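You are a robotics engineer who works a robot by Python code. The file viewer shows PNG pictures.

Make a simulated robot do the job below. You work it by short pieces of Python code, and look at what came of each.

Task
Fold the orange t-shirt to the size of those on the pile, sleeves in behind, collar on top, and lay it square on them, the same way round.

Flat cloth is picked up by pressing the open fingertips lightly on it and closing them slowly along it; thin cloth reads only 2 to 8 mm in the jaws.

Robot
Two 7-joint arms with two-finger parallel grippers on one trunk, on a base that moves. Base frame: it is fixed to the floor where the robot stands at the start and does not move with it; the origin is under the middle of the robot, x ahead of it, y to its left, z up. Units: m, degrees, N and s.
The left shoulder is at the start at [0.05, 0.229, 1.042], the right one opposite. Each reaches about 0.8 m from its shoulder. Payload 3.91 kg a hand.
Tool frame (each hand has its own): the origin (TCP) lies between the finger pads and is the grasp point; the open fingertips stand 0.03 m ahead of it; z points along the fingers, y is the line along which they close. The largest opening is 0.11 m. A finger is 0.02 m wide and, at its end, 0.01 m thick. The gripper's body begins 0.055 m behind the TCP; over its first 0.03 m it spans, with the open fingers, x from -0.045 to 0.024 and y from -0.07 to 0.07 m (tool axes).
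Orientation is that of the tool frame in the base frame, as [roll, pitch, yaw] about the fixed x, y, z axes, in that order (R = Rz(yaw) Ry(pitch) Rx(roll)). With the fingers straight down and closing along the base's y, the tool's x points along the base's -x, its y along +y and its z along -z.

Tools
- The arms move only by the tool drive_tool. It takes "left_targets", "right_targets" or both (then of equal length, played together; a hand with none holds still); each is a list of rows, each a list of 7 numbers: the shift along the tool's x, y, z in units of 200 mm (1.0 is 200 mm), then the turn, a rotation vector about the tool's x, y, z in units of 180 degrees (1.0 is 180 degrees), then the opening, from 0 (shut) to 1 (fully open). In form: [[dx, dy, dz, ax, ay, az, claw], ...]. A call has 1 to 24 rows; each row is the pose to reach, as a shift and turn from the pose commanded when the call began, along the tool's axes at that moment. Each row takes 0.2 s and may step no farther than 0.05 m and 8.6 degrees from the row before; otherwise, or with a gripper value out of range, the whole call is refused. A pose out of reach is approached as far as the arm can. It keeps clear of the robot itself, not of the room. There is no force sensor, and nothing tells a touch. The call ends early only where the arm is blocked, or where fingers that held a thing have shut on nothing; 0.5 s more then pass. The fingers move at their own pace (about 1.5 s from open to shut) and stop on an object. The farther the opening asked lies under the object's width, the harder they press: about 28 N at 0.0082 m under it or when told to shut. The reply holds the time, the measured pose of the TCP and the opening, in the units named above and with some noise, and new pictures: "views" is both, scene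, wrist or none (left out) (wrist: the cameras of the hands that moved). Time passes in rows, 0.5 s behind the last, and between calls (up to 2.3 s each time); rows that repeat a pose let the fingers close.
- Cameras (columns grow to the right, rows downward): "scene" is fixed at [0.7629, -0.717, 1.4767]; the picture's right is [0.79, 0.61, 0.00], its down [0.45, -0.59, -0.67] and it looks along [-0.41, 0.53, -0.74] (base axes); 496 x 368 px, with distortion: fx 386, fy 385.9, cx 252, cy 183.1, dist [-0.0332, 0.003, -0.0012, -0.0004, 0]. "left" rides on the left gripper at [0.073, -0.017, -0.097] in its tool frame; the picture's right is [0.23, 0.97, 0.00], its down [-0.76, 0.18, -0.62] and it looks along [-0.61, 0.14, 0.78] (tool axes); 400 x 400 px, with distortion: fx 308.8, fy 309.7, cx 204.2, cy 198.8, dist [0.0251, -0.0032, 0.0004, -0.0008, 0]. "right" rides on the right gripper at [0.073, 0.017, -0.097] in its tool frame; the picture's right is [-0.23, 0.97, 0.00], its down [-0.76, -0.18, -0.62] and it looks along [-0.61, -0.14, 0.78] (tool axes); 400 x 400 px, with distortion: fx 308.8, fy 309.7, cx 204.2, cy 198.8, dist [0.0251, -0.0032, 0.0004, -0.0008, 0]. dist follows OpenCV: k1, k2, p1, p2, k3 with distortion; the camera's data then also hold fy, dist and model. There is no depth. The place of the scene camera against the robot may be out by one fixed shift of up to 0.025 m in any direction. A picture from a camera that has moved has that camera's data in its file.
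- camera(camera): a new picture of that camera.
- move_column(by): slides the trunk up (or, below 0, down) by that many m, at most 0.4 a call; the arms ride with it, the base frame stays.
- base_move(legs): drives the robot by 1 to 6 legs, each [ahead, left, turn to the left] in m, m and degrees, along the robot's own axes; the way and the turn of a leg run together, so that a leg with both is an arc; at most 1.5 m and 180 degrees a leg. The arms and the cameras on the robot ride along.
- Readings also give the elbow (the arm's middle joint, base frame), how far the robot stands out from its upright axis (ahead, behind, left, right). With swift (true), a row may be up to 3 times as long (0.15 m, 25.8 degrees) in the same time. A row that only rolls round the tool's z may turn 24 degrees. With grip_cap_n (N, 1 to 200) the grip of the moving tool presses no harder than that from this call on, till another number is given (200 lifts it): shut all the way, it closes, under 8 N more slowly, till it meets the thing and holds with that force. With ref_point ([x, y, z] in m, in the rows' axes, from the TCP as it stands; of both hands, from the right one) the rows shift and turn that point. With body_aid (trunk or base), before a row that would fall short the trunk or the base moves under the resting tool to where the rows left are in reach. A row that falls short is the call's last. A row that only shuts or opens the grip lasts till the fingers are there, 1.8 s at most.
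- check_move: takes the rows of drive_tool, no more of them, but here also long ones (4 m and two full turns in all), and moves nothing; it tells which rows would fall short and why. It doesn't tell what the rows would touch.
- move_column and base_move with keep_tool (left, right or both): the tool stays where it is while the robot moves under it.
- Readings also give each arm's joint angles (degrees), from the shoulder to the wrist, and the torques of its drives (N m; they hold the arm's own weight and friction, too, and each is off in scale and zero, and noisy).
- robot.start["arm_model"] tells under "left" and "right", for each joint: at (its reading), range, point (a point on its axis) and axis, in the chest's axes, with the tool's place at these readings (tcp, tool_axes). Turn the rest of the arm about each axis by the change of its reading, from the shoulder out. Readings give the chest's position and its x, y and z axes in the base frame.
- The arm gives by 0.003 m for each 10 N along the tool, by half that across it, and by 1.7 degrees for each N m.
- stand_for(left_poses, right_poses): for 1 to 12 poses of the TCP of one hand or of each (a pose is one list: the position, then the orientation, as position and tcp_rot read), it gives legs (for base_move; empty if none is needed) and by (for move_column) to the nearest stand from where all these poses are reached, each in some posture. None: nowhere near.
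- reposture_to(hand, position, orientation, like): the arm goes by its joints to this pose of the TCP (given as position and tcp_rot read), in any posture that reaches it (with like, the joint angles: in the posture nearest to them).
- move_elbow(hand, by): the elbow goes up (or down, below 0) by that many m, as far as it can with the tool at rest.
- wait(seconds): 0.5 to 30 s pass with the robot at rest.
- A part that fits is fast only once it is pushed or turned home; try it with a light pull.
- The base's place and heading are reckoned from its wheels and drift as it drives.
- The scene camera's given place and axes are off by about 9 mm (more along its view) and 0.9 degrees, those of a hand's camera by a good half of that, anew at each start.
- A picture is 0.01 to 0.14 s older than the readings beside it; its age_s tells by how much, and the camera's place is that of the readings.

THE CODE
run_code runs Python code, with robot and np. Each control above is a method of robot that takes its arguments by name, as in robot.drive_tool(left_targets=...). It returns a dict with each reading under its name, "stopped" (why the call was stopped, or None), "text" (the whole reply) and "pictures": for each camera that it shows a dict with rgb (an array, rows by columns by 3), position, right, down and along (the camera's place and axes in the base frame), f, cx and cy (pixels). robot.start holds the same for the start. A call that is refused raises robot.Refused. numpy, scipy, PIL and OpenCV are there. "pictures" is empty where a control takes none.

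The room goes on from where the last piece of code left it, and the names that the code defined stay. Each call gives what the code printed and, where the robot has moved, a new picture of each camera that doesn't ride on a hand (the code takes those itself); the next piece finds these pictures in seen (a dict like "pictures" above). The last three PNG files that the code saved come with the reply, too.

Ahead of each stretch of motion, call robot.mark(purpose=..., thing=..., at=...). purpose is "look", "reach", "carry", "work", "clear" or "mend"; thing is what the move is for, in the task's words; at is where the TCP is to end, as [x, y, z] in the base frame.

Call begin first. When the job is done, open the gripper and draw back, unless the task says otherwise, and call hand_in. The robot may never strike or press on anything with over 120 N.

Request:
begin()

```text
The code runs in /workdir/runs/start0.
clock: 0.0
left_position: [0.4108, -0.0769, 1.1052]
left_tcp_rot: [179.7, 0.3, -179.8]
left_gripper_width: 0.1098
left_joint angles: [132.2, -3.8, -101.1, 64.8, -46.7, 97.0, -112.9]
left_joint torques: [13.1, 3.05, 3.33, -5.44, -0.14, 0.06, 0.0]
left_elbow: [0.2809, 0.1889, 1.2459]
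right_position: [0.2777, -0.3095, 1.1294]
right_tcp_rot: [179.9, 0.1, -179.7]
right_gripper_width: 0.1098
right_joint angles: [13.3, 133.5, 19.8, 113.5, -36.4, 98.5, -149.7]
right_joint torques: [3.49, 8.86, 4.63, -4.89, 0.02, -0.02, 0.0]
right_elbow: [0.0179, -0.4489, 1.2579]
trunk travel left (down, up): [-0.262, 0.241]
robot x, y, heading: [0.0027, 0.0008, 0.1]
stands out: [0.45, 0.3, 0.3, 0.52]
chest position: [-0.0, 0.0001, 1.0418]
chest axes: [[1.0, 0.0, 0.0], [0.0, 1.0, 0.0], [0.0, 0.0, 1.0]]
at 0 s; pictures: scene
```

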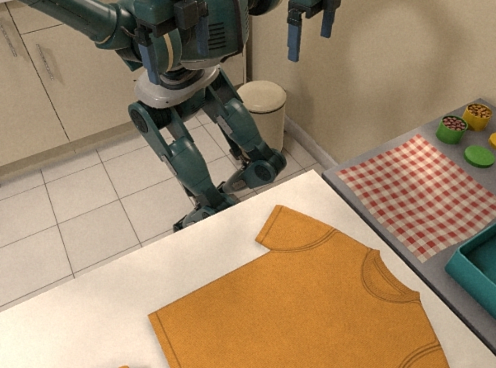

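```python
from PIL import Image
import json
print(robot.start.keys())
print(robot.start['text'])
print(robot.start['arm_model'])
def save(p,name,s=2):
    im=Image.fromarray(p['rgb']); im=im.resize((im.width*s,im.height*s),Image.LANCZOS); im.save(name)
P={}
for c in ['scene','left','right']:
    r=robot.camera(camera=c)
    p=r['pictures'][c]; P[c]=p
    print(c,{k:v for k,v in p.items() if k!='rgb'})
    save(p,c+'.png')
```

```text
dict_keys(['stopped', 'text', 'clock', 'left_position', 'left_tcp_rot', 'left_gripper_width', 'left_joint angles', 'left_joint torques', 'left_elbow', 'right_position', 'right_tcp_rot', 'right_gripper_width', 'right_joint angles', 'right_joint torques', 'right_elbow', 'trunk travel left (down, up)', 'robot x, y, heading', 'stands out', 'chest position', 'chest axes', 'pictures', 'arm_model'])
clock: 0.0
left_position: [0.4108, -0.0769, 1.1052]
left_tcp_rot: [179.7, 0.3, -179.8]
left_gripper_width: 0.1098
left_joint angles: [132.2, -3.8, -101.1, 64.8, -46.7, 97.0, -112.9]
left_joint torques: [13.1, 3.05, 3.33, -5.44, -0.14, 0.06, 0.0]
left_elbow: [0.2809, 0.1889, 1.2459]
right_position: [0.2777, -0.3095, 1.1294]
right_tcp_rot: [179.9, 0.1, -179.7]
right_gripper_width: 0.1098
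right_joint angles: [13.3, 133.5, 19.8, 113.5, -36.4, 98.5, -149.7]
right_joint torques: [3.49, 8.86, 4.63, -4.89, 0.02, -0.02, 0.0]
right_elbow: [0.0179, -0.4489, 1.2579]
trunk travel left (down, up): [-0.262, 0.241]
robot x, y, heading: [0.0027, 0.0008, 0.1]
stands out: [0.45, 0.3, 0.3, 0.52]
chest position: [-0.0, 0.0001, 1.0418]
chest axes: [[1.0, 0.0, 0.0], [0.0, 1.0, 0.0], [0.0, 0.0, 1.0]]
{'left': {'at': [132.25, -3.77, -101.05, 64.78, -46.7, 96.99, -112.89], 'range': [[-66.0, 170.0], [-23.0, 147.0], [-147.0, 147.0], [2.0, 144.0], [-164.0, 164.0], [-115.0, 115.0], [-172.0, 172.0]], 'point': [[0.05, 0.1646, 0.0], [0.05, 0.229, 0.0], [0.1187, 0.2229, 0.0624], [0.2806, 0.189, 0.2043], [0.3305, 0.1085, 0.2293], [0.4097, -0.078, 0.2535], [0.41, -0.0777, 0.1985]], 'axis': [[0.0, -1.0, 0.0], [-0.6724, 0.0, 0.7402], [-0.7386, 0.0657, -0.6709], [0.6692, 0.1913, -0.718], [-0.3881, 0.914, -0.1182], [0.9201, 0.3916, 0.0068], [-0.0049, -0.0059, 1.0]], 'slides': [False, False, False, False, False, False, False], 'tcp': [0.4106, -0.0769, 0.0635], 'tool_axes': [[-1.0, -0.003, -0.0049], [-0.003, 1.0, 0.0059], [0.0049, 0.0059, -1.0]]}, 'right': {'at': [13.29, 133.48, 19.79, 113.51, -36.39, 98.52, -149.74], 'range': [[-66.0, 170.0], [-23.0, 147.0], [-147.0, 147.0], [2.0, 144.0], [-164.0, 164.0], [-115.0, 115.0], [-172.0, 172.0]], 'point': [[0.05, -0.1646, 0.0], [0.05, -0.229, 0.0], [0.0353, -0.2965, 0.0623], [0.0182, -0.4493, 0.2167], [0.1038, -0.4124, 0.2471], [0.2774, -0.3098, 0.2777], [0.2775, -0.3097, 0.2227]], 'axis': [[0.0, -1.0, 0.0], [-0.9732, 0.0, -0.2298], [-0.1582, -0.7256, 0.6697], [-0.4864, 0.6475, 0.5866], [0.851, 0.5031, 0.1504], [-0.5089, 0.8608, 0.0001], [0.0018, 0.0012, -1.0]], 'slides': [False, False, False, False, False, False, False], 'tcp': [0.2778, -0.3095, 0.0877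], 'tool_axes': [[-1.0, -0.0059, -0.0018], [-0.0059, 1.0, 0.0012], [0.0018, 0.0012, -1.0]]}}
scene {'position': array([ 0.7629, -0.717 ,  1.4767]), 'right': array([0.7915, 0.6112, 0.    ]), 'down': array([ 0.4541, -0.5881, -0.6693]), 'along': array([-0.4091,  0.5297, -0.743 ]), 'f': 386.0, 'cx': 252.0, 'cy': 183.1, 'fy': 385.9, 'dist': array([-0.0332,  0.003 , -0.0012, -0.0004,  0.    ]), 'model': 'radial', 'age_s': 0.027}
left {'position': array([ 0.3382, -0.0939,  1.2025]), 'right': array([-0.2307,  0.9731,  0.0047]), 'down': array([0.7574, 0.1765, 0.6286]), 'along': array([ 0.6108,  0.1485, -0.7777]), 'f': 308.8, 'cx': 204.2, 'cy': 198.8, 'fy': 309.7, 'dist': array([ 0.0251, -0.0032,  0.0004, -0.0008,  0.    ]), 'model': 'radial', 'age_s': 0.034}
right {'position': array([ 0.2043, -0.2931,  1.2266]), 'right': array([0.2208, 0.9753, 0.002 ]), 'down': array([ 0.7611, -0.1737,  0.625 ]), 'along': array([ 0.6098, -0.1365, -0.7806]), 'f': 308.8, 'cx': 204.2, 'cy': 198.8, 'fy': 309.7, 'dist': array([ 0.0251, -0.0032,  0.0004, -0.0008,  0.    ]), 'model': 'radial', 'age_s': 0.017}
at 0 s; pictures: scene.png, left.png, right.png
```

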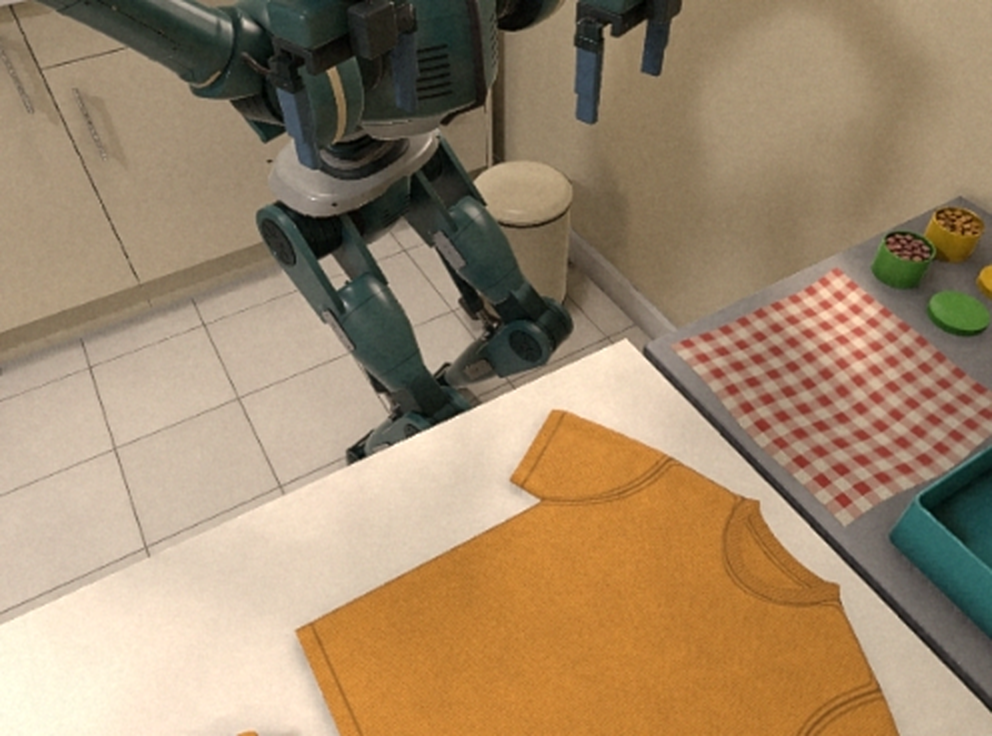

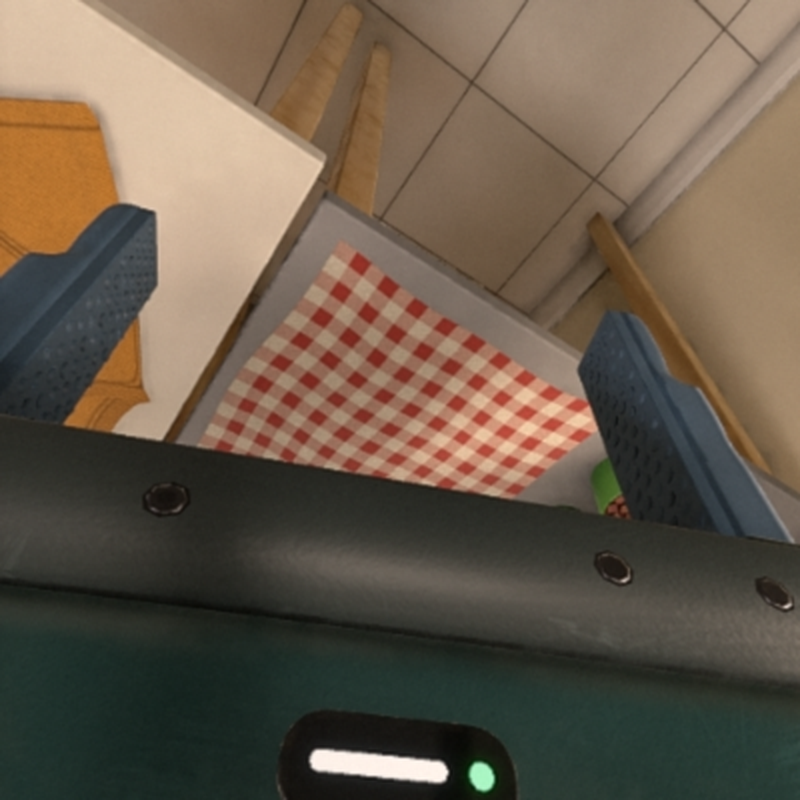

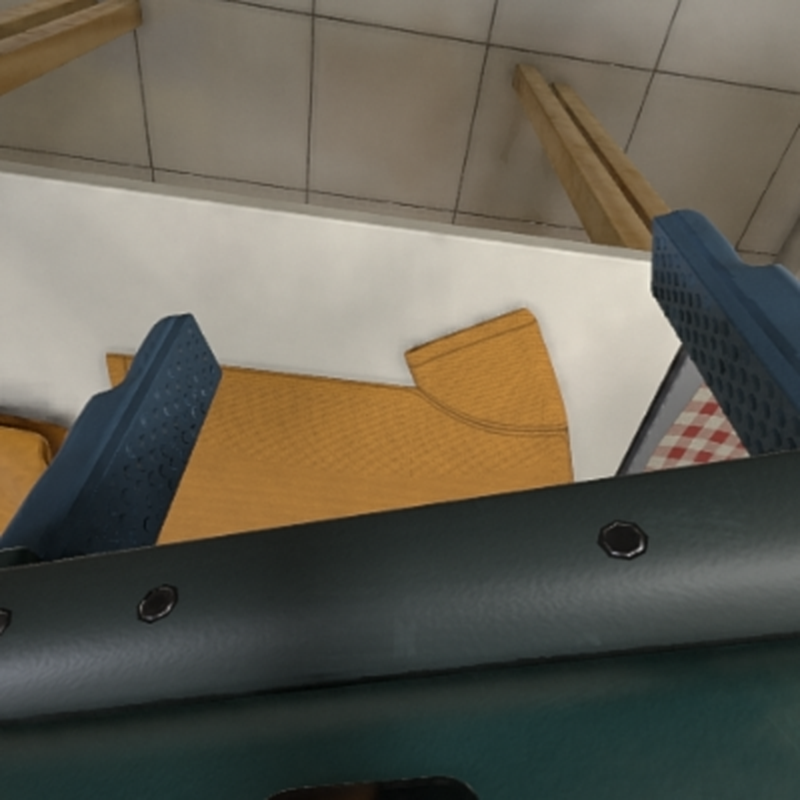

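```python
import cv2
from scipy.spatial.transform import Rotation as Rot
def K(p): return np.array([[p['f'],0,p['cx']],[0,p['fy'],p['cy']],[0,0,1.]])
def Rm(p): return np.array([p['right'],p['down'],p['along']])
def ray(p,uv,s=1):
    uv=(np.array(uv,float)+0.5)/s-0.5
    n=cv2.undistortPoints(uv.reshape(1,1,2),K(p),np.array(p['dist'])).ravel()
    d=Rm(p).T@np.array([n[0],n[1],1.]); return np.array(p['position']),d/np.linalg.norm(d)
def onz(p,uv,z,s=1):
    o,d=ray(p,uv,s); return o+d*(z-o[2])/d[2]
def tri(obs,s=1):
    A=np.zeros((3,3));b=np.zeros(3);rs=[]
    for p,uv in obs:
        o,d=ray(p,uv,s);M=np.eye(3)-np.outer(d,d);A+=M;b+=M@o;rs.append((o,M))
    x=np.linalg.solve(A,b);return x,[round(float(np.linalg.norm(M@(x-o))),4) for o,M in rs]
def proj(p,X):
    X=np.array(X,float).reshape(-1,3)
    Xc=(X-p['position'])@Rm(p).T
    uv,_=cv2.projectPoints(Xc,np.zeros(3),np.zeros(3),K(p),np.array(p['dist']))
    uv=uv.reshape(-1,2); uv[Xc[:,2]<0.02]=-1e4
    return uv
np.set_printoptions(precision=4,suppress=True)
S,L,R=P['scene'],P['left'],P['right']
print(tri([(S,(557,410)),(R,(528,308)),(L,(87,102))],2))
print(tri([(S,(511,480)),(R,(405,353))],2))
print(tri([(S,(540,501)),(R,(415,386))],2))
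print(tri([(S,(297,630)),(R,(107,353))],2))
print(tri([(S,(627,339)),(L,(326,158))],2))
print(tri([(S,(758,502)),(L,(149,400))],2))
```

```text
(array([ 0.4751, -0.2542,  0.7999]), [0.0041, 0.0047, 0.0029])
(array([ 0.4917, -0.3584,  0.7996]), [0.0024, 0.0024])
(array([ 0.5298, -0.3585,  0.7963]), [0.002, 0.002])
(array([ 0.4367, -0.6036,  0.797 ]), [0.0002, 0.0002])
(array([ 0.4787, -0.1111,  0.8009]), [0.0038, 0.0038])
(array([ 0.708 , -0.2262,  0.8002]), [0.0027, 0.0027])
at 0 s; pictures: none, as the robot has not moved
```

```python
def ortho(p,z=0.798,xr=(0.2,1.2),yr=(-1.2,0.2),res=0.00125,grid=0.1):
    # top view: up = +x, right = -y
    xs=np.arange(xr[1],xr[0],-res); ys=np.arange(yr[1],yr[0],-res)
    X,Y=np.meshgrid(xs,ys,indexing='ij')
    pts=np.stack([X.ravel(),Y.ravel(),np.full(X.size,z)],1)
    Xc=(pts-p['position'])@Rm(p).T
    x=Xc[:,0]/Xc[:,2];y=Xc[:,1]/Xc[:,2];k1,k2,p1,p2,k3=p['dist'];r2=x*x+y*y
    f=1+k1*r2+k2*r2**2
    u=p['f']*(x*f+2*p1*x*y+p2*(r2+2*x*x))+p['cx'];v=p['fy']*(y*f+p1*(r2+2*y*y)+2*p2*x*y)+p['cy']
    bad=(Xc[:,2]<0.02)|(r2>1.6);u[bad]=-100;v[bad]=-100
    im=cv2.remap(p['rgb'],u.reshape(X.shape).astype(np.float32),v.reshape(X.shape).astype(np.float32),cv2.INTER_CUBIC)
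    if grid:
        ov=im.copy()
        for gx in np.arange(np.ceil(xr[0]/grid)*grid,xr[1],grid):
            r=int(round((xr[1]-gx)/res));cv2.line(ov,(0,r),(im.shape[1],r),(0,255,255),1)
        for gy in np.arange(np.ceil(yr[0]/grid)*grid,yr[1],grid):
            c=int(round((yr[1]-gy)/res));cv2.line(ov,(c,0),(c,im.shape[0]),(0,255,255),1)
        im=cv2.addWeighted(im,0.7,ov,0.3,0)
        for gx in np.arange(np.ceil(xr[0]/grid)*grid,xr[1],grid):
            r=int(round((xr[1]-gx)/res));cv2.putText(im,'%.2f'%gx,(2,r-2),0,0.4,(0,0,255),1)
        for gy in np.arange(np.ceil(yr[0]/grid)*grid,yr[1],grid):
            c=int(round((yr[1]-gy)/res));cv2.putText(im,'%.2f'%gy,(c+2,12),0,0.4,(0,0,255),1)
    return im
for n in P: Image.fromarray(ortho(P[n])).save('o_'+n+'.png')
```

```text
at 0 s; pictures: o_scene.png, o_left.png, o_right.png
```

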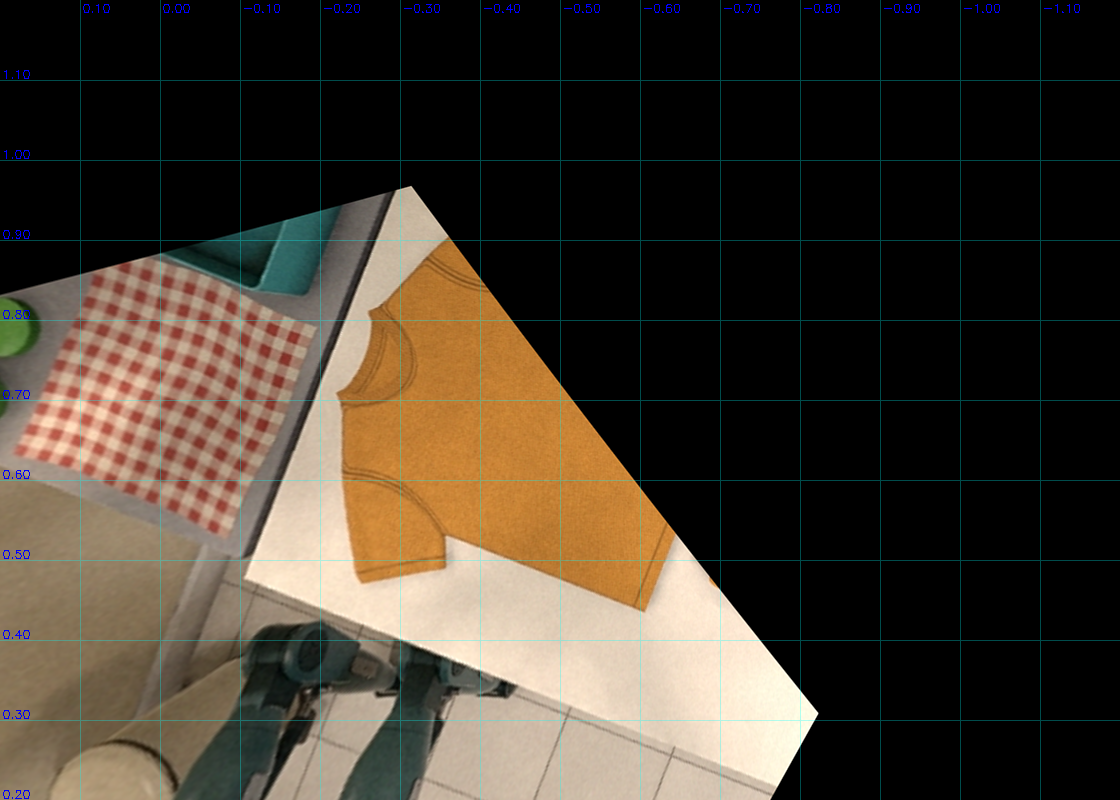

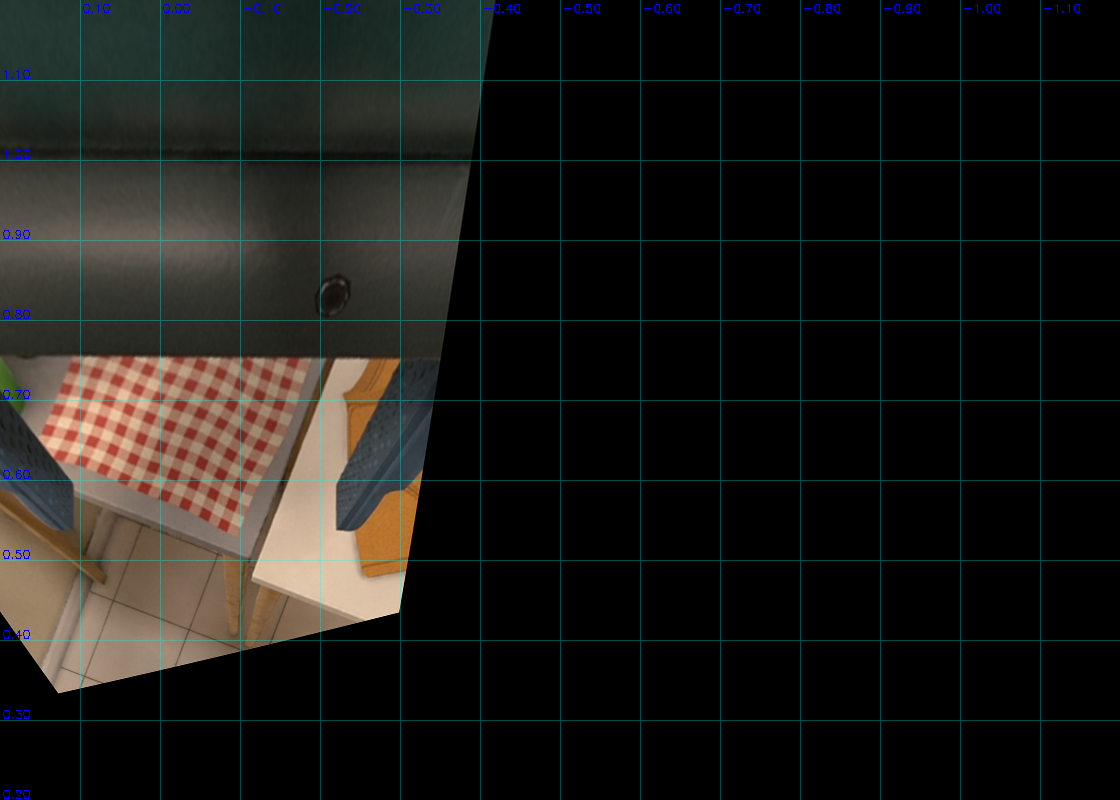

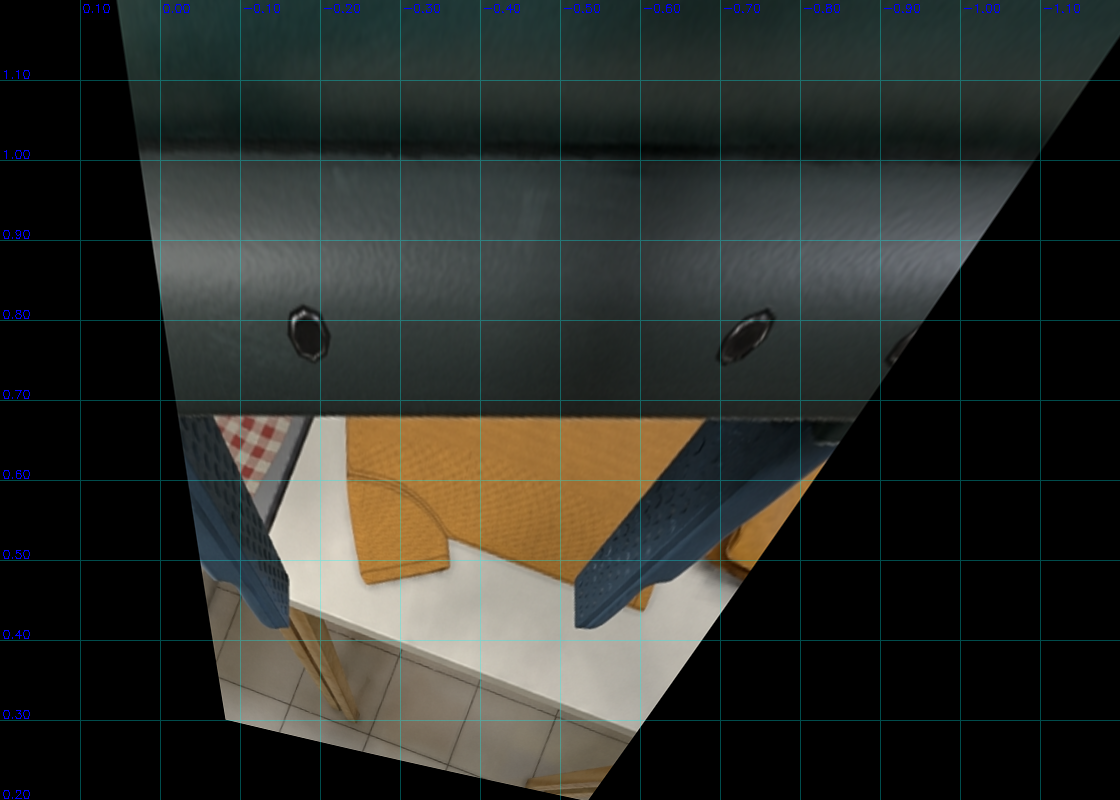

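```python
ZT=0.798
e=[onz(S,uv,ZT,2) for uv in [(627,339),(0,625)]]
d=e[0]-e[1]; th=np.arctan2(d[1],d[0])-np.pi/2; print(np.degrees(th))
e2=[onz(R,uv,ZT,2) for uv in [(650,262),(0,171)]]
d=e2[0]-e2[1]; print(np.degrees(np.arctan2(d[1],d[0])-np.pi/2))
TH=np.radians(-21.2)
U=np.array([np.cos(TH),np.sin(TH),0]);V=np.array([-np.sin(TH),np.cos(TH),0]);Z=np.array([0,0,1.])
def T(p): return np.array([p@U,p@V,p[2]])
def B(u,v,z): return u*U+v*V+z*Z
for n,p in [('edge',e[0]),('edge',e[1]),('edgeR',e2[0]),('edgeR',e2[1]),('leg1',onz(R,(524,70),0,2)),('leg2',onz(R,(135,15),0,2)),('legL',onz(L,(350,8),0,2)),('legL2',onz(L,(381,46),0,2)),
  ('foot',onz(S,(350,460),0,2)),('foot2',onz(S,(470,405),0,2))]:
    print(n,p,T(p))
for n,uv in dict(hem=(297,630),pit=(540,501),sl1=(511,480),sl2=(557,410),sh=(672,457),c1=(758,502),c2=(838,586),sh2=(877,683),pile=(248,733)).items():
    print(n,T(onz(S,uv,ZT,2)))
im=Image.fromarray(S['rgb']).crop((330,220,450,330)).resize((960,880),Image.BICUBIC);im.save('c.png')
```

```text
-21.50691235819683
-21.019769722193022
edge [ 0.48   -0.1054  0.798 ] [0.4856 0.0753 0.798 ]
edge [ 0.2176 -0.7713  0.798 ] [ 0.4818 -0.6404  0.798 ]
edgeR [ 0.4517 -0.1618  0.798 ] [0.4796 0.0125 0.798 ]
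edgeR [ 0.2852 -0.595   0.798 ] [ 0.4811 -0.4516  0.798 ]
leg1 [ 0.481 -0.143  0.   ] [0.5002 0.0406 0.    ]
leg2 [ 0.2555 -0.7749  0.    ] [ 0.5184 -0.6301  0.    ]
legL [ 0.5023 -0.1487  0.    ] [0.5221 0.043  0.    ]
legL2 [ 0.5437 -0.0881  0.    ] [0.5388 0.1145 0.    ]
foot [-0.1559 -0.1151  0.    ] [-0.1037 -0.1637  0.    ]
foot2 [-0.0398  0.1832  0.    ] [-0.1034  0.1564  0.    ]
hem [ 0.6259 -0.405   0.798 ]
pit [ 0.6245 -0.1412  0.798 ]
sl1 [ 0.5873 -0.1533  0.798 ]
sl2 [ 0.534  -0.0599  0.798 ]
sh [0.6518 0.0098 0.798 ]
c1 [0.7419 0.0494 0.798 ]
c2 [0.8511 0.0494 0.798 ]
sh2 [0.9341 0.0095 0.798 ]
pile [ 0.6895 -0.4732  0.798 ]
at 0 s; pictures: c.png
```

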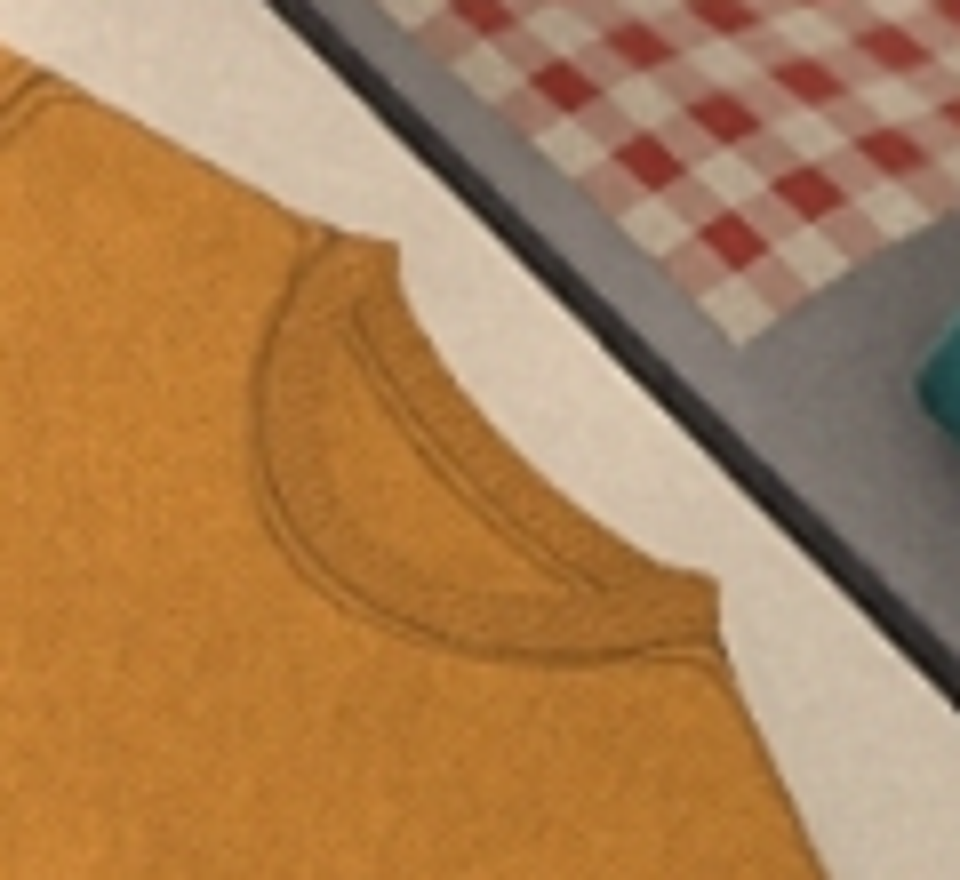

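```python
def ony(p,uv,y,s=1):
    o,d=ray(p,uv,s); return o+d*(y-o[1])/d[1]
im=cv2.resize(S['rgb'][0:250,100:320],None,fx=4,fy=4,interpolation=cv2.INTER_CUBIC)
for x in [0,0.1,0.2]:
    for z in [0.4,0.5,0.6,0.7,0.8,0.9,1.0]:
        uv=(proj(S,[x,0,z])[0]-[100,0]+0.5)*4
        cv2.circle(im,tuple(int(a) for a in uv),3,(255,0,0),-1);cv2.putText(im,'%.1f,%.1f'%(x,z),(int(uv[0])+4,int(uv[1])),0,0.4,(255,255,0),1)
Image.fromarray(im).save('c.png')
```

```text
at 0 s; pictures: c.png
```

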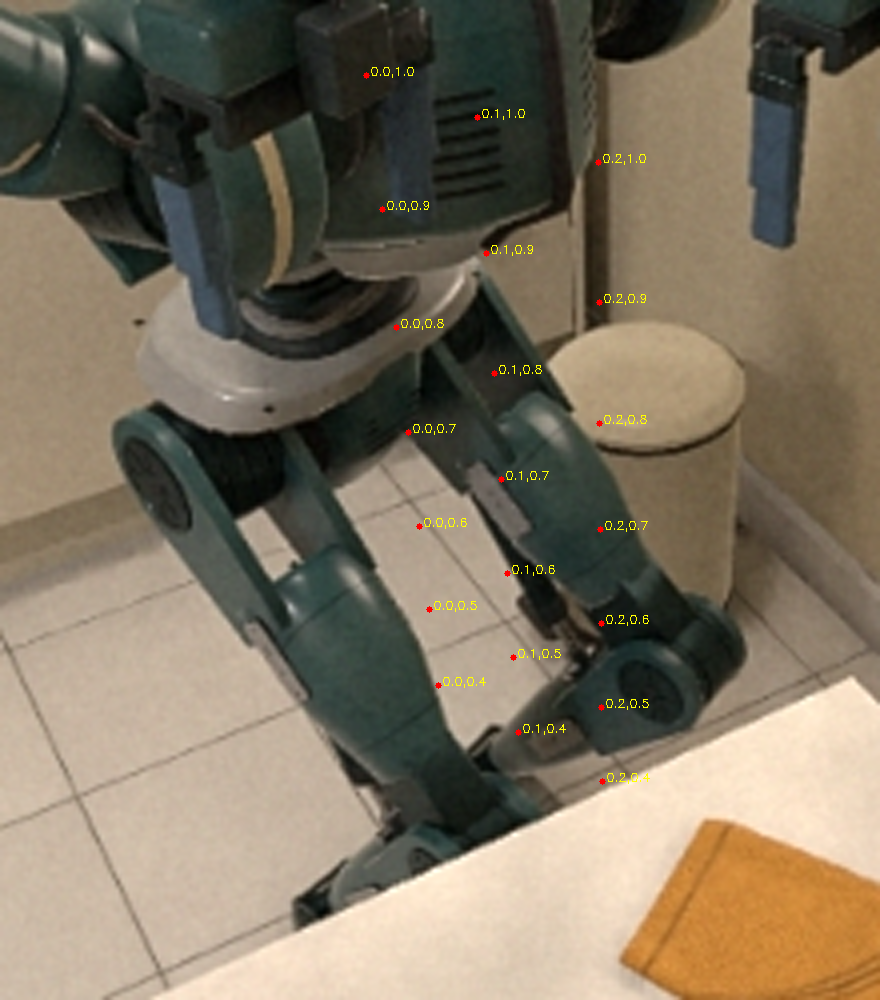

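```python
tgt=B(0.28,-0.22,0)
c,s=np.cos(-TH/2),np.sin(-TH/2)
k=np.sin(TH/2)/(TH/2)
al=np.array([[c,-s],[s,c]])@(tgt[:2]-[0.0027,0.0008])/k
print(al)
robot.mark(purpose="reach",thing="orange t-shirt",at=list(B(0.56,-0.53,1.13)))
r=robot.base_move(legs=[[float(al[0]),float(al[1]),-21.3]])
print(r['text'])
def snap(cs=('left','right','scene')):
    out={}
    for c in cs:
        out[c]=robot.camera(camera=c)['pictures'][c]
    return out
P1=snap()
save(P1['left'],'left.png');save(P1['right'],'right.png')
```

```text
[ 0.2336 -0.2706]
clock: 3.1
left_position: [0.5331, -0.5294, 1.1053]
left_tcp_rot: [179.7, 0.3, 158.1]
left_gripper_width: 0.1098
left_joint angles: [132.3, -3.8, -101.1, 64.8, -46.7, 97.0, -112.9]
left_joint torques: [13.43, 3.35, 3.21, -4.67, -0.12, -0.02, -0.04]
left_elbow: [0.513, -0.234, 1.2461]
right_position: [0.3226, -0.695, 1.1297]
right_tcp_rot: [179.9, 0.1, 158.3]
right_gripper_width: 0.1098
right_joint angles: [13.3, 133.5, 19.8, 113.5, -36.4, 98.5, -149.7]
right_joint torques: [3.62, 9.67, 4.62, -4.81, 0.01, -0.02, 0.01]
right_elbow: [0.029, -0.7271, 1.258]
trunk travel left (down, up): [-0.262, 0.241]
robot x, y, heading: [0.1794, -0.3047, -21.9]
stands out: [0.45, 0.3, 0.3, 0.52]
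chest position: [0.1814, -0.3037, 1.0416]
chest axes: [[0.9266, -0.376, 0.0001], [0.376, 0.9266, -0.0002], [0.0, 0.0002, 1.0]]
at 3 s; pictures: scene, left.png, right.png
```

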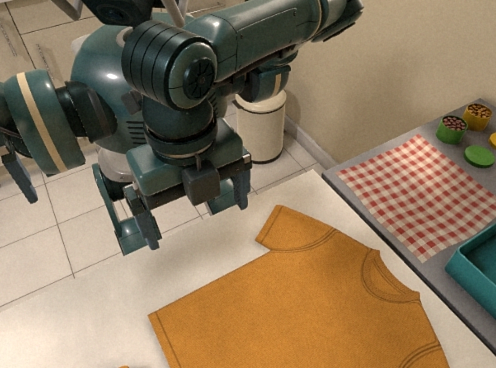

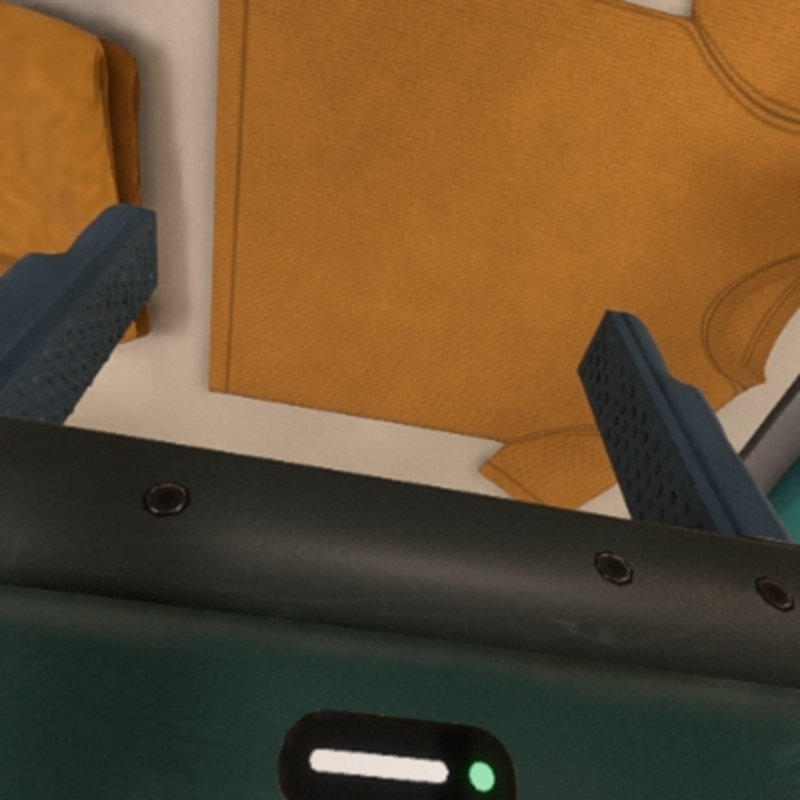

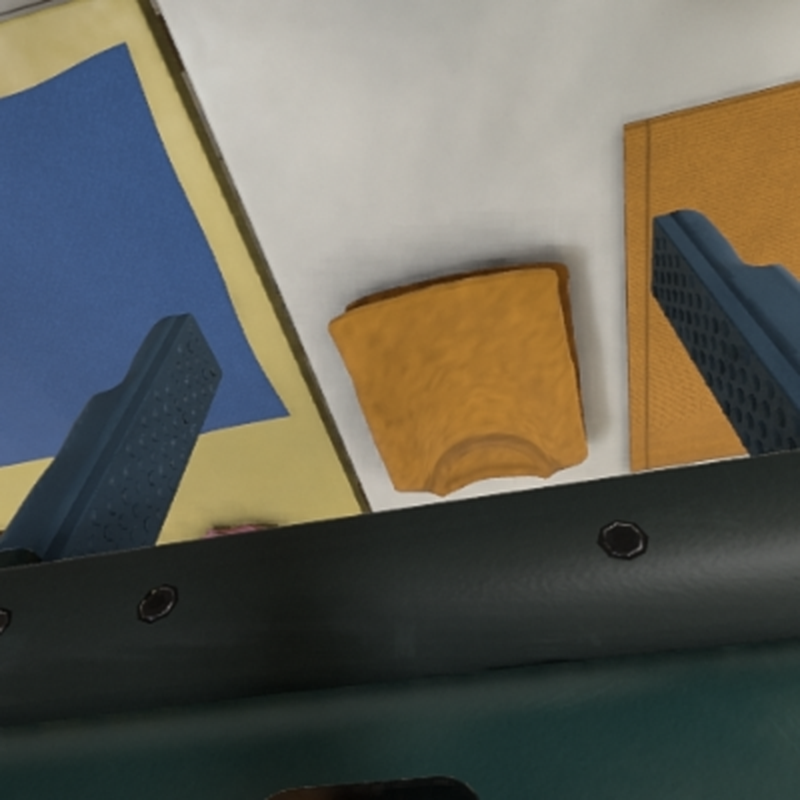

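```python
def orthoT(p,z=0.798,ur=(0.4,1.2),vr=(-0.8,0.2),res=0.001,grid=0.05):
    q=dict(p); 
    for k in ['position','right','down','along']: q[k]=T(np.array(p[k]))
    return ortho(q,z,ur,vr,res,grid)
L1,R1=P1['left'],P1['right']
print(T(tri([(L1,(100,40)),(R1,(552,269))],2)[0]),tri([(L1,(100,40)),(R1,(552,269))],2)[1])
print(T(tri([(L1,(135,57)),(R1,(568,266))],2)[0]),tri([(L1,(135,57)),(R1,(568,266))],2)[1])
print(T(tri([(L1,(210,390)),(R1,(631,471))],2)[0]),tri([(L1,(210,390)),(R1,(631,471))],2)[1])
print(T(tri([(S,(297,630)),(R1,(624,125))],2)[0]))
Image.fromarray(orthoT(L1)).save('a.png');Image.fromarray(orthoT(R1)).save('b.png')
im=Image.fromarray(R1['rgb']).crop((150,115,320,265)).resize((1020,900),Image.BICUBIC);im.save('c.png')
```

```text
[ 0.7093 -0.462   0.8168] [0.0032, 0.0032]
[ 0.7167 -0.4485  0.8041] [0.0033, 0.0033]
[ 0.9552 -0.4048  0.7999] [0.0032, 0.0032]
[ 0.6248 -0.4038  0.7968]
at 3 s; pictures: a.png, b.png, c.png
```

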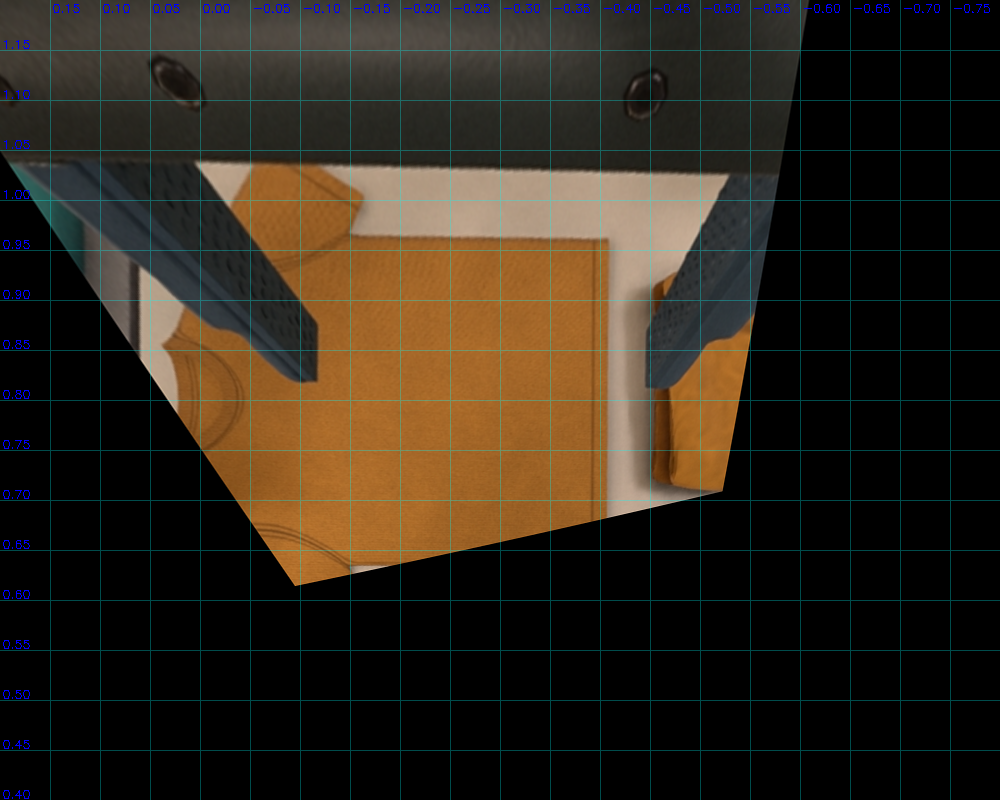

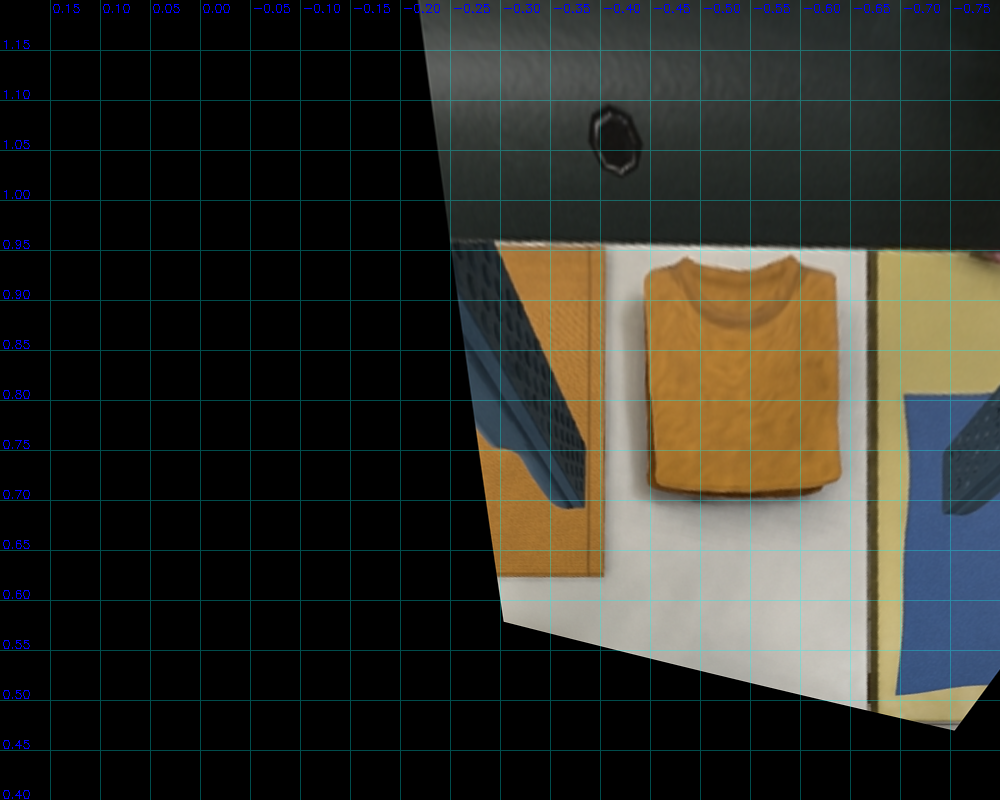

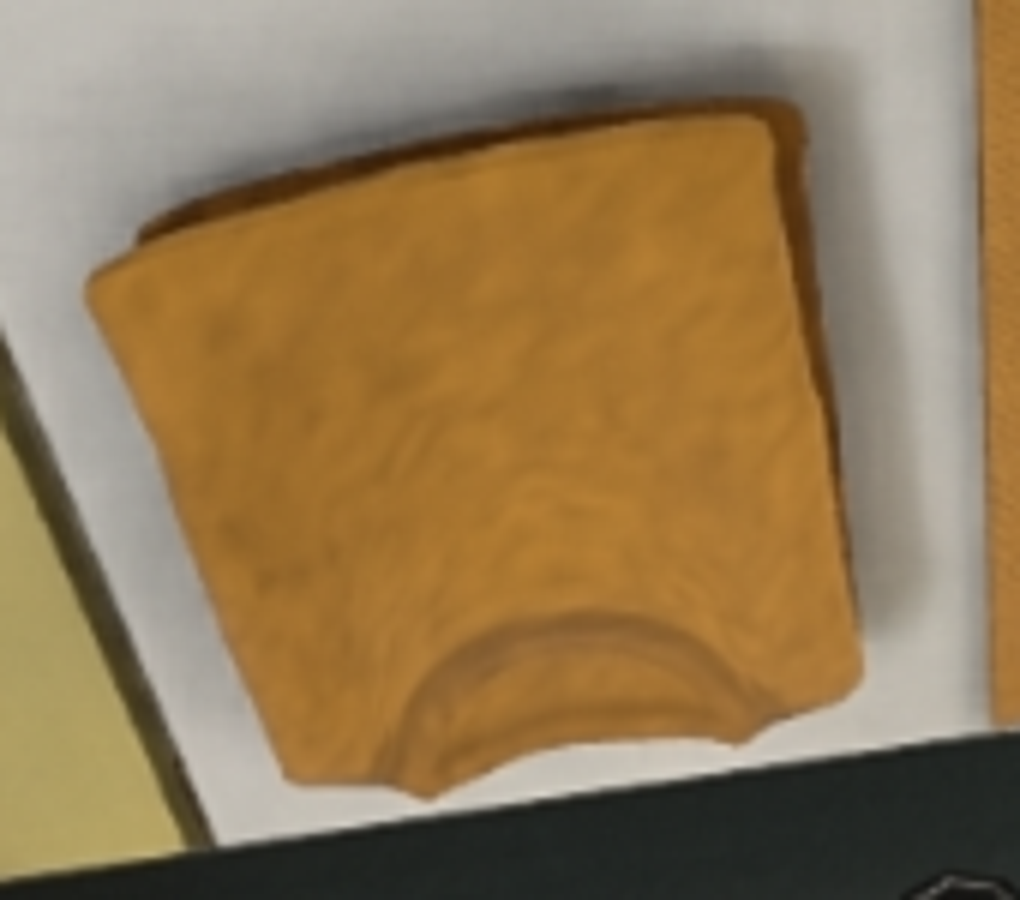

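```python
def state():
    return robot.camera(camera='scene')
r0=state(); print(r0['text'])
def pose_of(r,h): return np.array(r[h+'_position'],float),Rot.from_euler('xyz',r[h+'_tcp_rot'],degrees=True).as_matrix()
RT=np.stack([U,V,Z],1)   # table->base
def Rdown(xhead,tilt=0,tilthead=0):
    """table-frame tool rotation: fingers down, tool x at heading xhead; then fingers tilted by tilt toward heading tilthead"""
    a=np.radians(xhead);x=np.array([np.cos(a),np.sin(a),0]);z=np.array([0,0,-1.]);M=np.stack([x,np.cross(z,x),z],1)
    b=np.radians(tilthead);d=np.array([np.cos(b),np.sin(b),0]);ax=np.cross(z,d)
    return Rot.from_rotvec(ax*np.radians(tilt)).as_matrix()@M
CMD={}
def sync(r):
    for h in ['left','right']:
        p,M=pose_of(r,h); CMD[h]=[RT.T@p,RT.T@M,min(1,r[h+'_gripper_width']/0.11)]
sync(r); print(CMD)
def rows_of(h,poses):
    p0,M0,_=CMD[h]
    return [[*map(float,M0.T@(p-p0)/0.2),*map(float,Rot.from_matrix(M0.T@M).as_rotvec()/np.pi),float(np.clip(g,0,1))] for p,M,g in poses]
def tip(p,M): return np.array(p,float)-0.03*M[:,2]   # TCP for a fingertip position
def chk(**kw):
    a={h+'_targets':rows_of(h,v) for h,v in kw.items()}
    return robot.check_move(**a)
for xl,xr in [(-90,90),(90,-90)]:
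    Ml,Mr=Rdown(xl),Rdown(xr)
    c=chk(left=[(tip([0.883,0.008,0.9],Ml),Ml,.5),(tip([0.883,0.008,0.798],Ml),Ml,.5)],right=[(tip([0.883,-0.387,0.9],Mr),Mr,.5),(tip([0.883,-0.387,0.798],Mr),Mr,.5)])
    print(c)
```

```text
taken
{'left': [array([ 0.6885, -0.3008,  1.1053]), array([[-0.9999,  0.0122,  0.0053],
       [ 0.0122,  0.9999,  0.0052],
       [-0.0052,  0.0052, -1.    ]]), 0.9981818181818182], 'right': [array([ 0.5521, -0.5313,  1.1297]), array([[-1.    ,  0.0087,  0.0018],
       [ 0.0087,  1.    ,  0.0017],
       [-0.0017,  0.0017, -1.    ]]), 0.9981818181818182]}
{'stopped': None, 'text': 'right hand would fall short: row 1, 2 (row 1: joint 1, 2 at its end (1 is at the shoulder); short by 0.092 m and 20.0 degrees; another posture of the arm reaches the last pose; with body_aid the robot looks for a place from which the rows are in reach)', 'right hand would fall short': 'row 1, 2 (row 1: joint 1, 2 at its end (1 is at the shoulder); short by 0.092 m and 20.0 degrees; another posture of the arm reaches the last pose; with body_aid the robot looks for a place from which the rows are in reach)', 'pictures': {}}
{'stopped': None, 'text': 'left hand would fall short: row 1, 2 (row 1: joint 6, 7 at its end (1 is at the shoulder); short by 0.18 m and 40.0 degrees; another posture of the arm reaches the last pose; with body_aid the robot looks for a place from which the rows are in reach)\nright hand would fall short: row 1, 2 (row 1: joint 1, 7 at its end (1 is at the shoulder); short by 0.209 m and 46.0 degrees; another posture of the arm reaches the last pose; with body_aid the robot looks for a place from which the rows are in reach)', 'left hand would fall short': 'row 1, 2 (row 1: joint 6, 7 at its end (1 is at the shoulder); short by 0.18 m and 40.0 degrees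; another posture of the arm reaches the last pose; with body_aid the robot looks for a place from which the rows are in reach)', 'right hand would fall short': 'row 1, 2 (row 1: joint 1, 7 at its end (1 is at the shoulder); short by 0.209 m and 46.0 degrees; another posture of the arm reaches the last pose; with body_aid the robot looks for a place from which the rows are in reach)', 'pictures': {}}
at 3 s; pictures: scene
```

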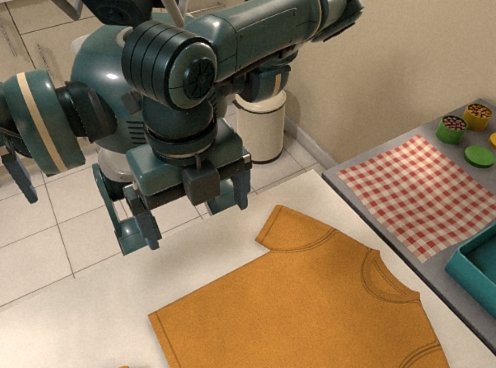

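```python
from scipy.optimize import least_squares
AM=robot.start['arm_model']
def fk(h,q,full=False):
    m=AM[h];Rr=np.eye(3);t=np.zeros(3);pts=[]
    for i in range(7):
        a=np.array(m['axis'][i]);a=a/np.linalg.norm(a);p=np.array(m['point'][i])
        pts.append(Rr@p+t)
        Ri=Rot.from_rotvec(a*np.radians(q[i]-m['at'][i])).as_matrix()
        t=t+Rr@(p-Ri@p);Rr=Rr@Ri
    P_=Rr@np.array(m['tcp'])+t;M=Rr@np.array(m['tool_axes']).T
    return (P_,M,pts) if full else (P_,M)
for h in AM:
    p,M,pts=fk(h,np.zeros(7),True);print(h,p,M,np.array(pts))
def ik(h,p,M,q0,stand=(0.277,-0.219,-0.7,1.042),w=0.0003):
    Rc=Rot.from_euler('z',stand[2],degrees=True).as_matrix();pc=np.array([stand[0],stand[1],stand[3]])
    p=Rc.T@(np.array(p)-pc);M=Rc.T@M
    rg=np.array(AM[h]['range']);lo,hi=rg[:,0]+3,rg[:,1]-3
    q0=np.clip(q0,lo+.1,hi-.1)
    def f(q):
        a,b=fk(h,q);return np.r_[a-p,0.3*Rot.from_matrix(b@M.T).as_rotvec(),w*np.radians(q-q0)]
    s=least_squares(f,q0,bounds=(lo,hi));e=np.linalg.norm(s.fun[:6])
    return s.x,e,Rc@fk(h,s.x,True)[2][3]+pc
print(T(np.array(r['chest position'])))
rng=np.random.default_rng(0)
st=(0.32,-0.22,0,1.042)
for h,v in [('left',0.008),('right',-0.387)]:
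  for xh in [90,-90]:
    for u in [0.883,0.70]:
        M=Rdown(xh);sol=[]
        for k in range(8):
            sg=1 if h=='left' else -1
            q0=np.array([rng.uniform(20,120),rng.uniform(0,90),rng.uniform(-120,120),60,rng.uniform(-150,150),rng.uniform(-90,90),rng.uniform(-150,150)])
            q,e,el=ik(h,tip([u,v,0.798],M),M,q0,st)
            if e<0.002: sol.append((q.round(0),el.round(2)))
        print(h,xh,u)
        for s in sol: print('   ',*s)
```

```text
left [ 0.05   0.229 -0.8  ] [[-1.      0.      0.0001]
 [-0.      1.     -0.    ]
 [-0.0001  0.     -1.    ]] [[ 0.05    0.1646  0.    ]
 [ 0.05    0.229   0.    ]
 [ 0.05    0.229  -0.093 ]
 [ 0.0701  0.2291 -0.31  ]
 [ 0.0501  0.229  -0.4059]
 [ 0.05    0.229  -0.61  ]
 [ 0.05    0.229  -0.665 ]]
right [ 0.0501 -0.2291 -0.7999] [[-1.     -0.0001  0.    ]
 [-0.0001  1.     -0.0001]
 [-0.     -0.0001 -1.    ]] [[ 0.05   -0.1646  0.    ]
 [ 0.05   -0.229   0.    ]
 [ 0.05   -0.229  -0.093 ]
 [ 0.07   -0.229  -0.31  ]
 [ 0.05   -0.2291 -0.406 ]
 [ 0.0501 -0.2291 -0.6099]
 [ 0.05   -0.2291 -0.6649]]
[ 0.2789 -0.2175  1.0416]
left 90 0.883
    [ 87.  36. -89.  73. -92.  88. 127.] [0.63 0.17 1.03]
    [  61.   25.  -41.   73. -128.  112.  119.] [0.63 0.13 0.92]
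    [ 93.  35. -99.  73. -86.  83. 127.] [0.63 0.17 1.05]
    [  96.   35. -105.   73.   98.  -81.  -53.] [0.63 0.17 1.06]
    [ 80.  35. -78.  73.  81. -94. -53.] [0.63 0.17 1.  ]
left 90 0.7
    [  48.   50.  -45.  122. -107.  112.  148.] [0.54 0.24 0.91]
    [  48.   50.  -45.  122.   73. -112.  -32.] [0.54 0.24 0.91]
    [ 85.  59. -89. 122.  86. -89. -27.] [0.54 0.27 1.03]
    [  60.   55.  -60.  122. -102.  103.  151.] [0.54 0.25 0.96]
    [-43. 144.  26. 122. -68.  47. 146.] [0.56 0.18 1.22]
    [  48.   50.  -45.  122.   73. -112.  -32.] [0.54 0.24 0.91]
left -90 0.883
    [ 78.  35. -74.  73.  78. -96. 126.] [0.63 0.17 0.99]
    [  61.   25.  -41.   73. -128.  112.  -61.] [0.63 0.13 0.92]
    [  61.   25.  -41.   73. -128.  112.  -61.] [0.63 0.13 0.92]
    [ 104.   32. -119.   73.  -72.   73.  -55.] [0.64 0.16 1.1 ]
    [  94.   35. -101.   73.  -85.   83.  -53.] [0.63 0.17 1.05]
left -90 0.7
    [ 100.   58. -106.  122.   90.  -81.  153.] [0.55 0.26 1.07]
    [ 68.  58. -69. 122.  81. -98. 152.] [0.54 0.26 0.98]
    [ 130.   45. -144.  122.  -76.   57.  -30.] [0.56 0.22 1.18]
    [  48.   50.  -45.  122.   73. -112.  148.] [0.54 0.24 0.91]
right 90 0.883
    [ 87.  28. -90.  72. -92.  88. -46.] [ 0.65 -0.58  1.03]
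    [  75.   26.  -68.   72.   72. -100.  132.] [ 0.65 -0.57  0.97]
    [  63.   19.  -44.   72.   51. -112.  125.] [ 0.64 -0.53  0.92]
    [ 87.  28. -89.  72.  87. -89. 134.] [ 0.65 -0.58  1.03]
right 90 0.7
    [  55.   41.  -54.  121. -108.  112.  -22.] [ 0.58 -0.64  0.91]
    [ 131.   29. -144.  121.  111.  -49.  156.] [ 0.59 -0.59  1.21]
    [ 75.  47. -78. 121. -98.  96. -18.] [ 0.59 -0.66  0.99]
    [  55.   41.  -54.  121. -108.  112.  -22.] [ 0.58 -0.64  0.91]
    [ 119.   40. -129.  121.  100.  -63.  161.] [ 0.59 -0.63  1.15]
right -90 0.883
    [ 115.   15. -144.   72.  -46.   60.  122.] [ 0.65 -0.52  1.16]
    [  63.   19.  -44.   72. -129.  112.  125.] [ 0.64 -0.53  0.92]
    [ 87.  28. -89.  72.  87. -89. -47.] [ 0.65 -0.58  1.03]
right -90 0.7
    [ 75.  47. -78. 121.  82. -96. -18.] [ 0.59 -0.66  0.99]
    [  55.   41.  -54.  121.   72. -112.  -22.] [ 0.58 -0.64  0.91]
    [  55.   41.  -54.  121.   72. -112.  -22.] [ 0.58 -0.64  0.91]
at 3 s; pictures: none, as the robot has not moved
```

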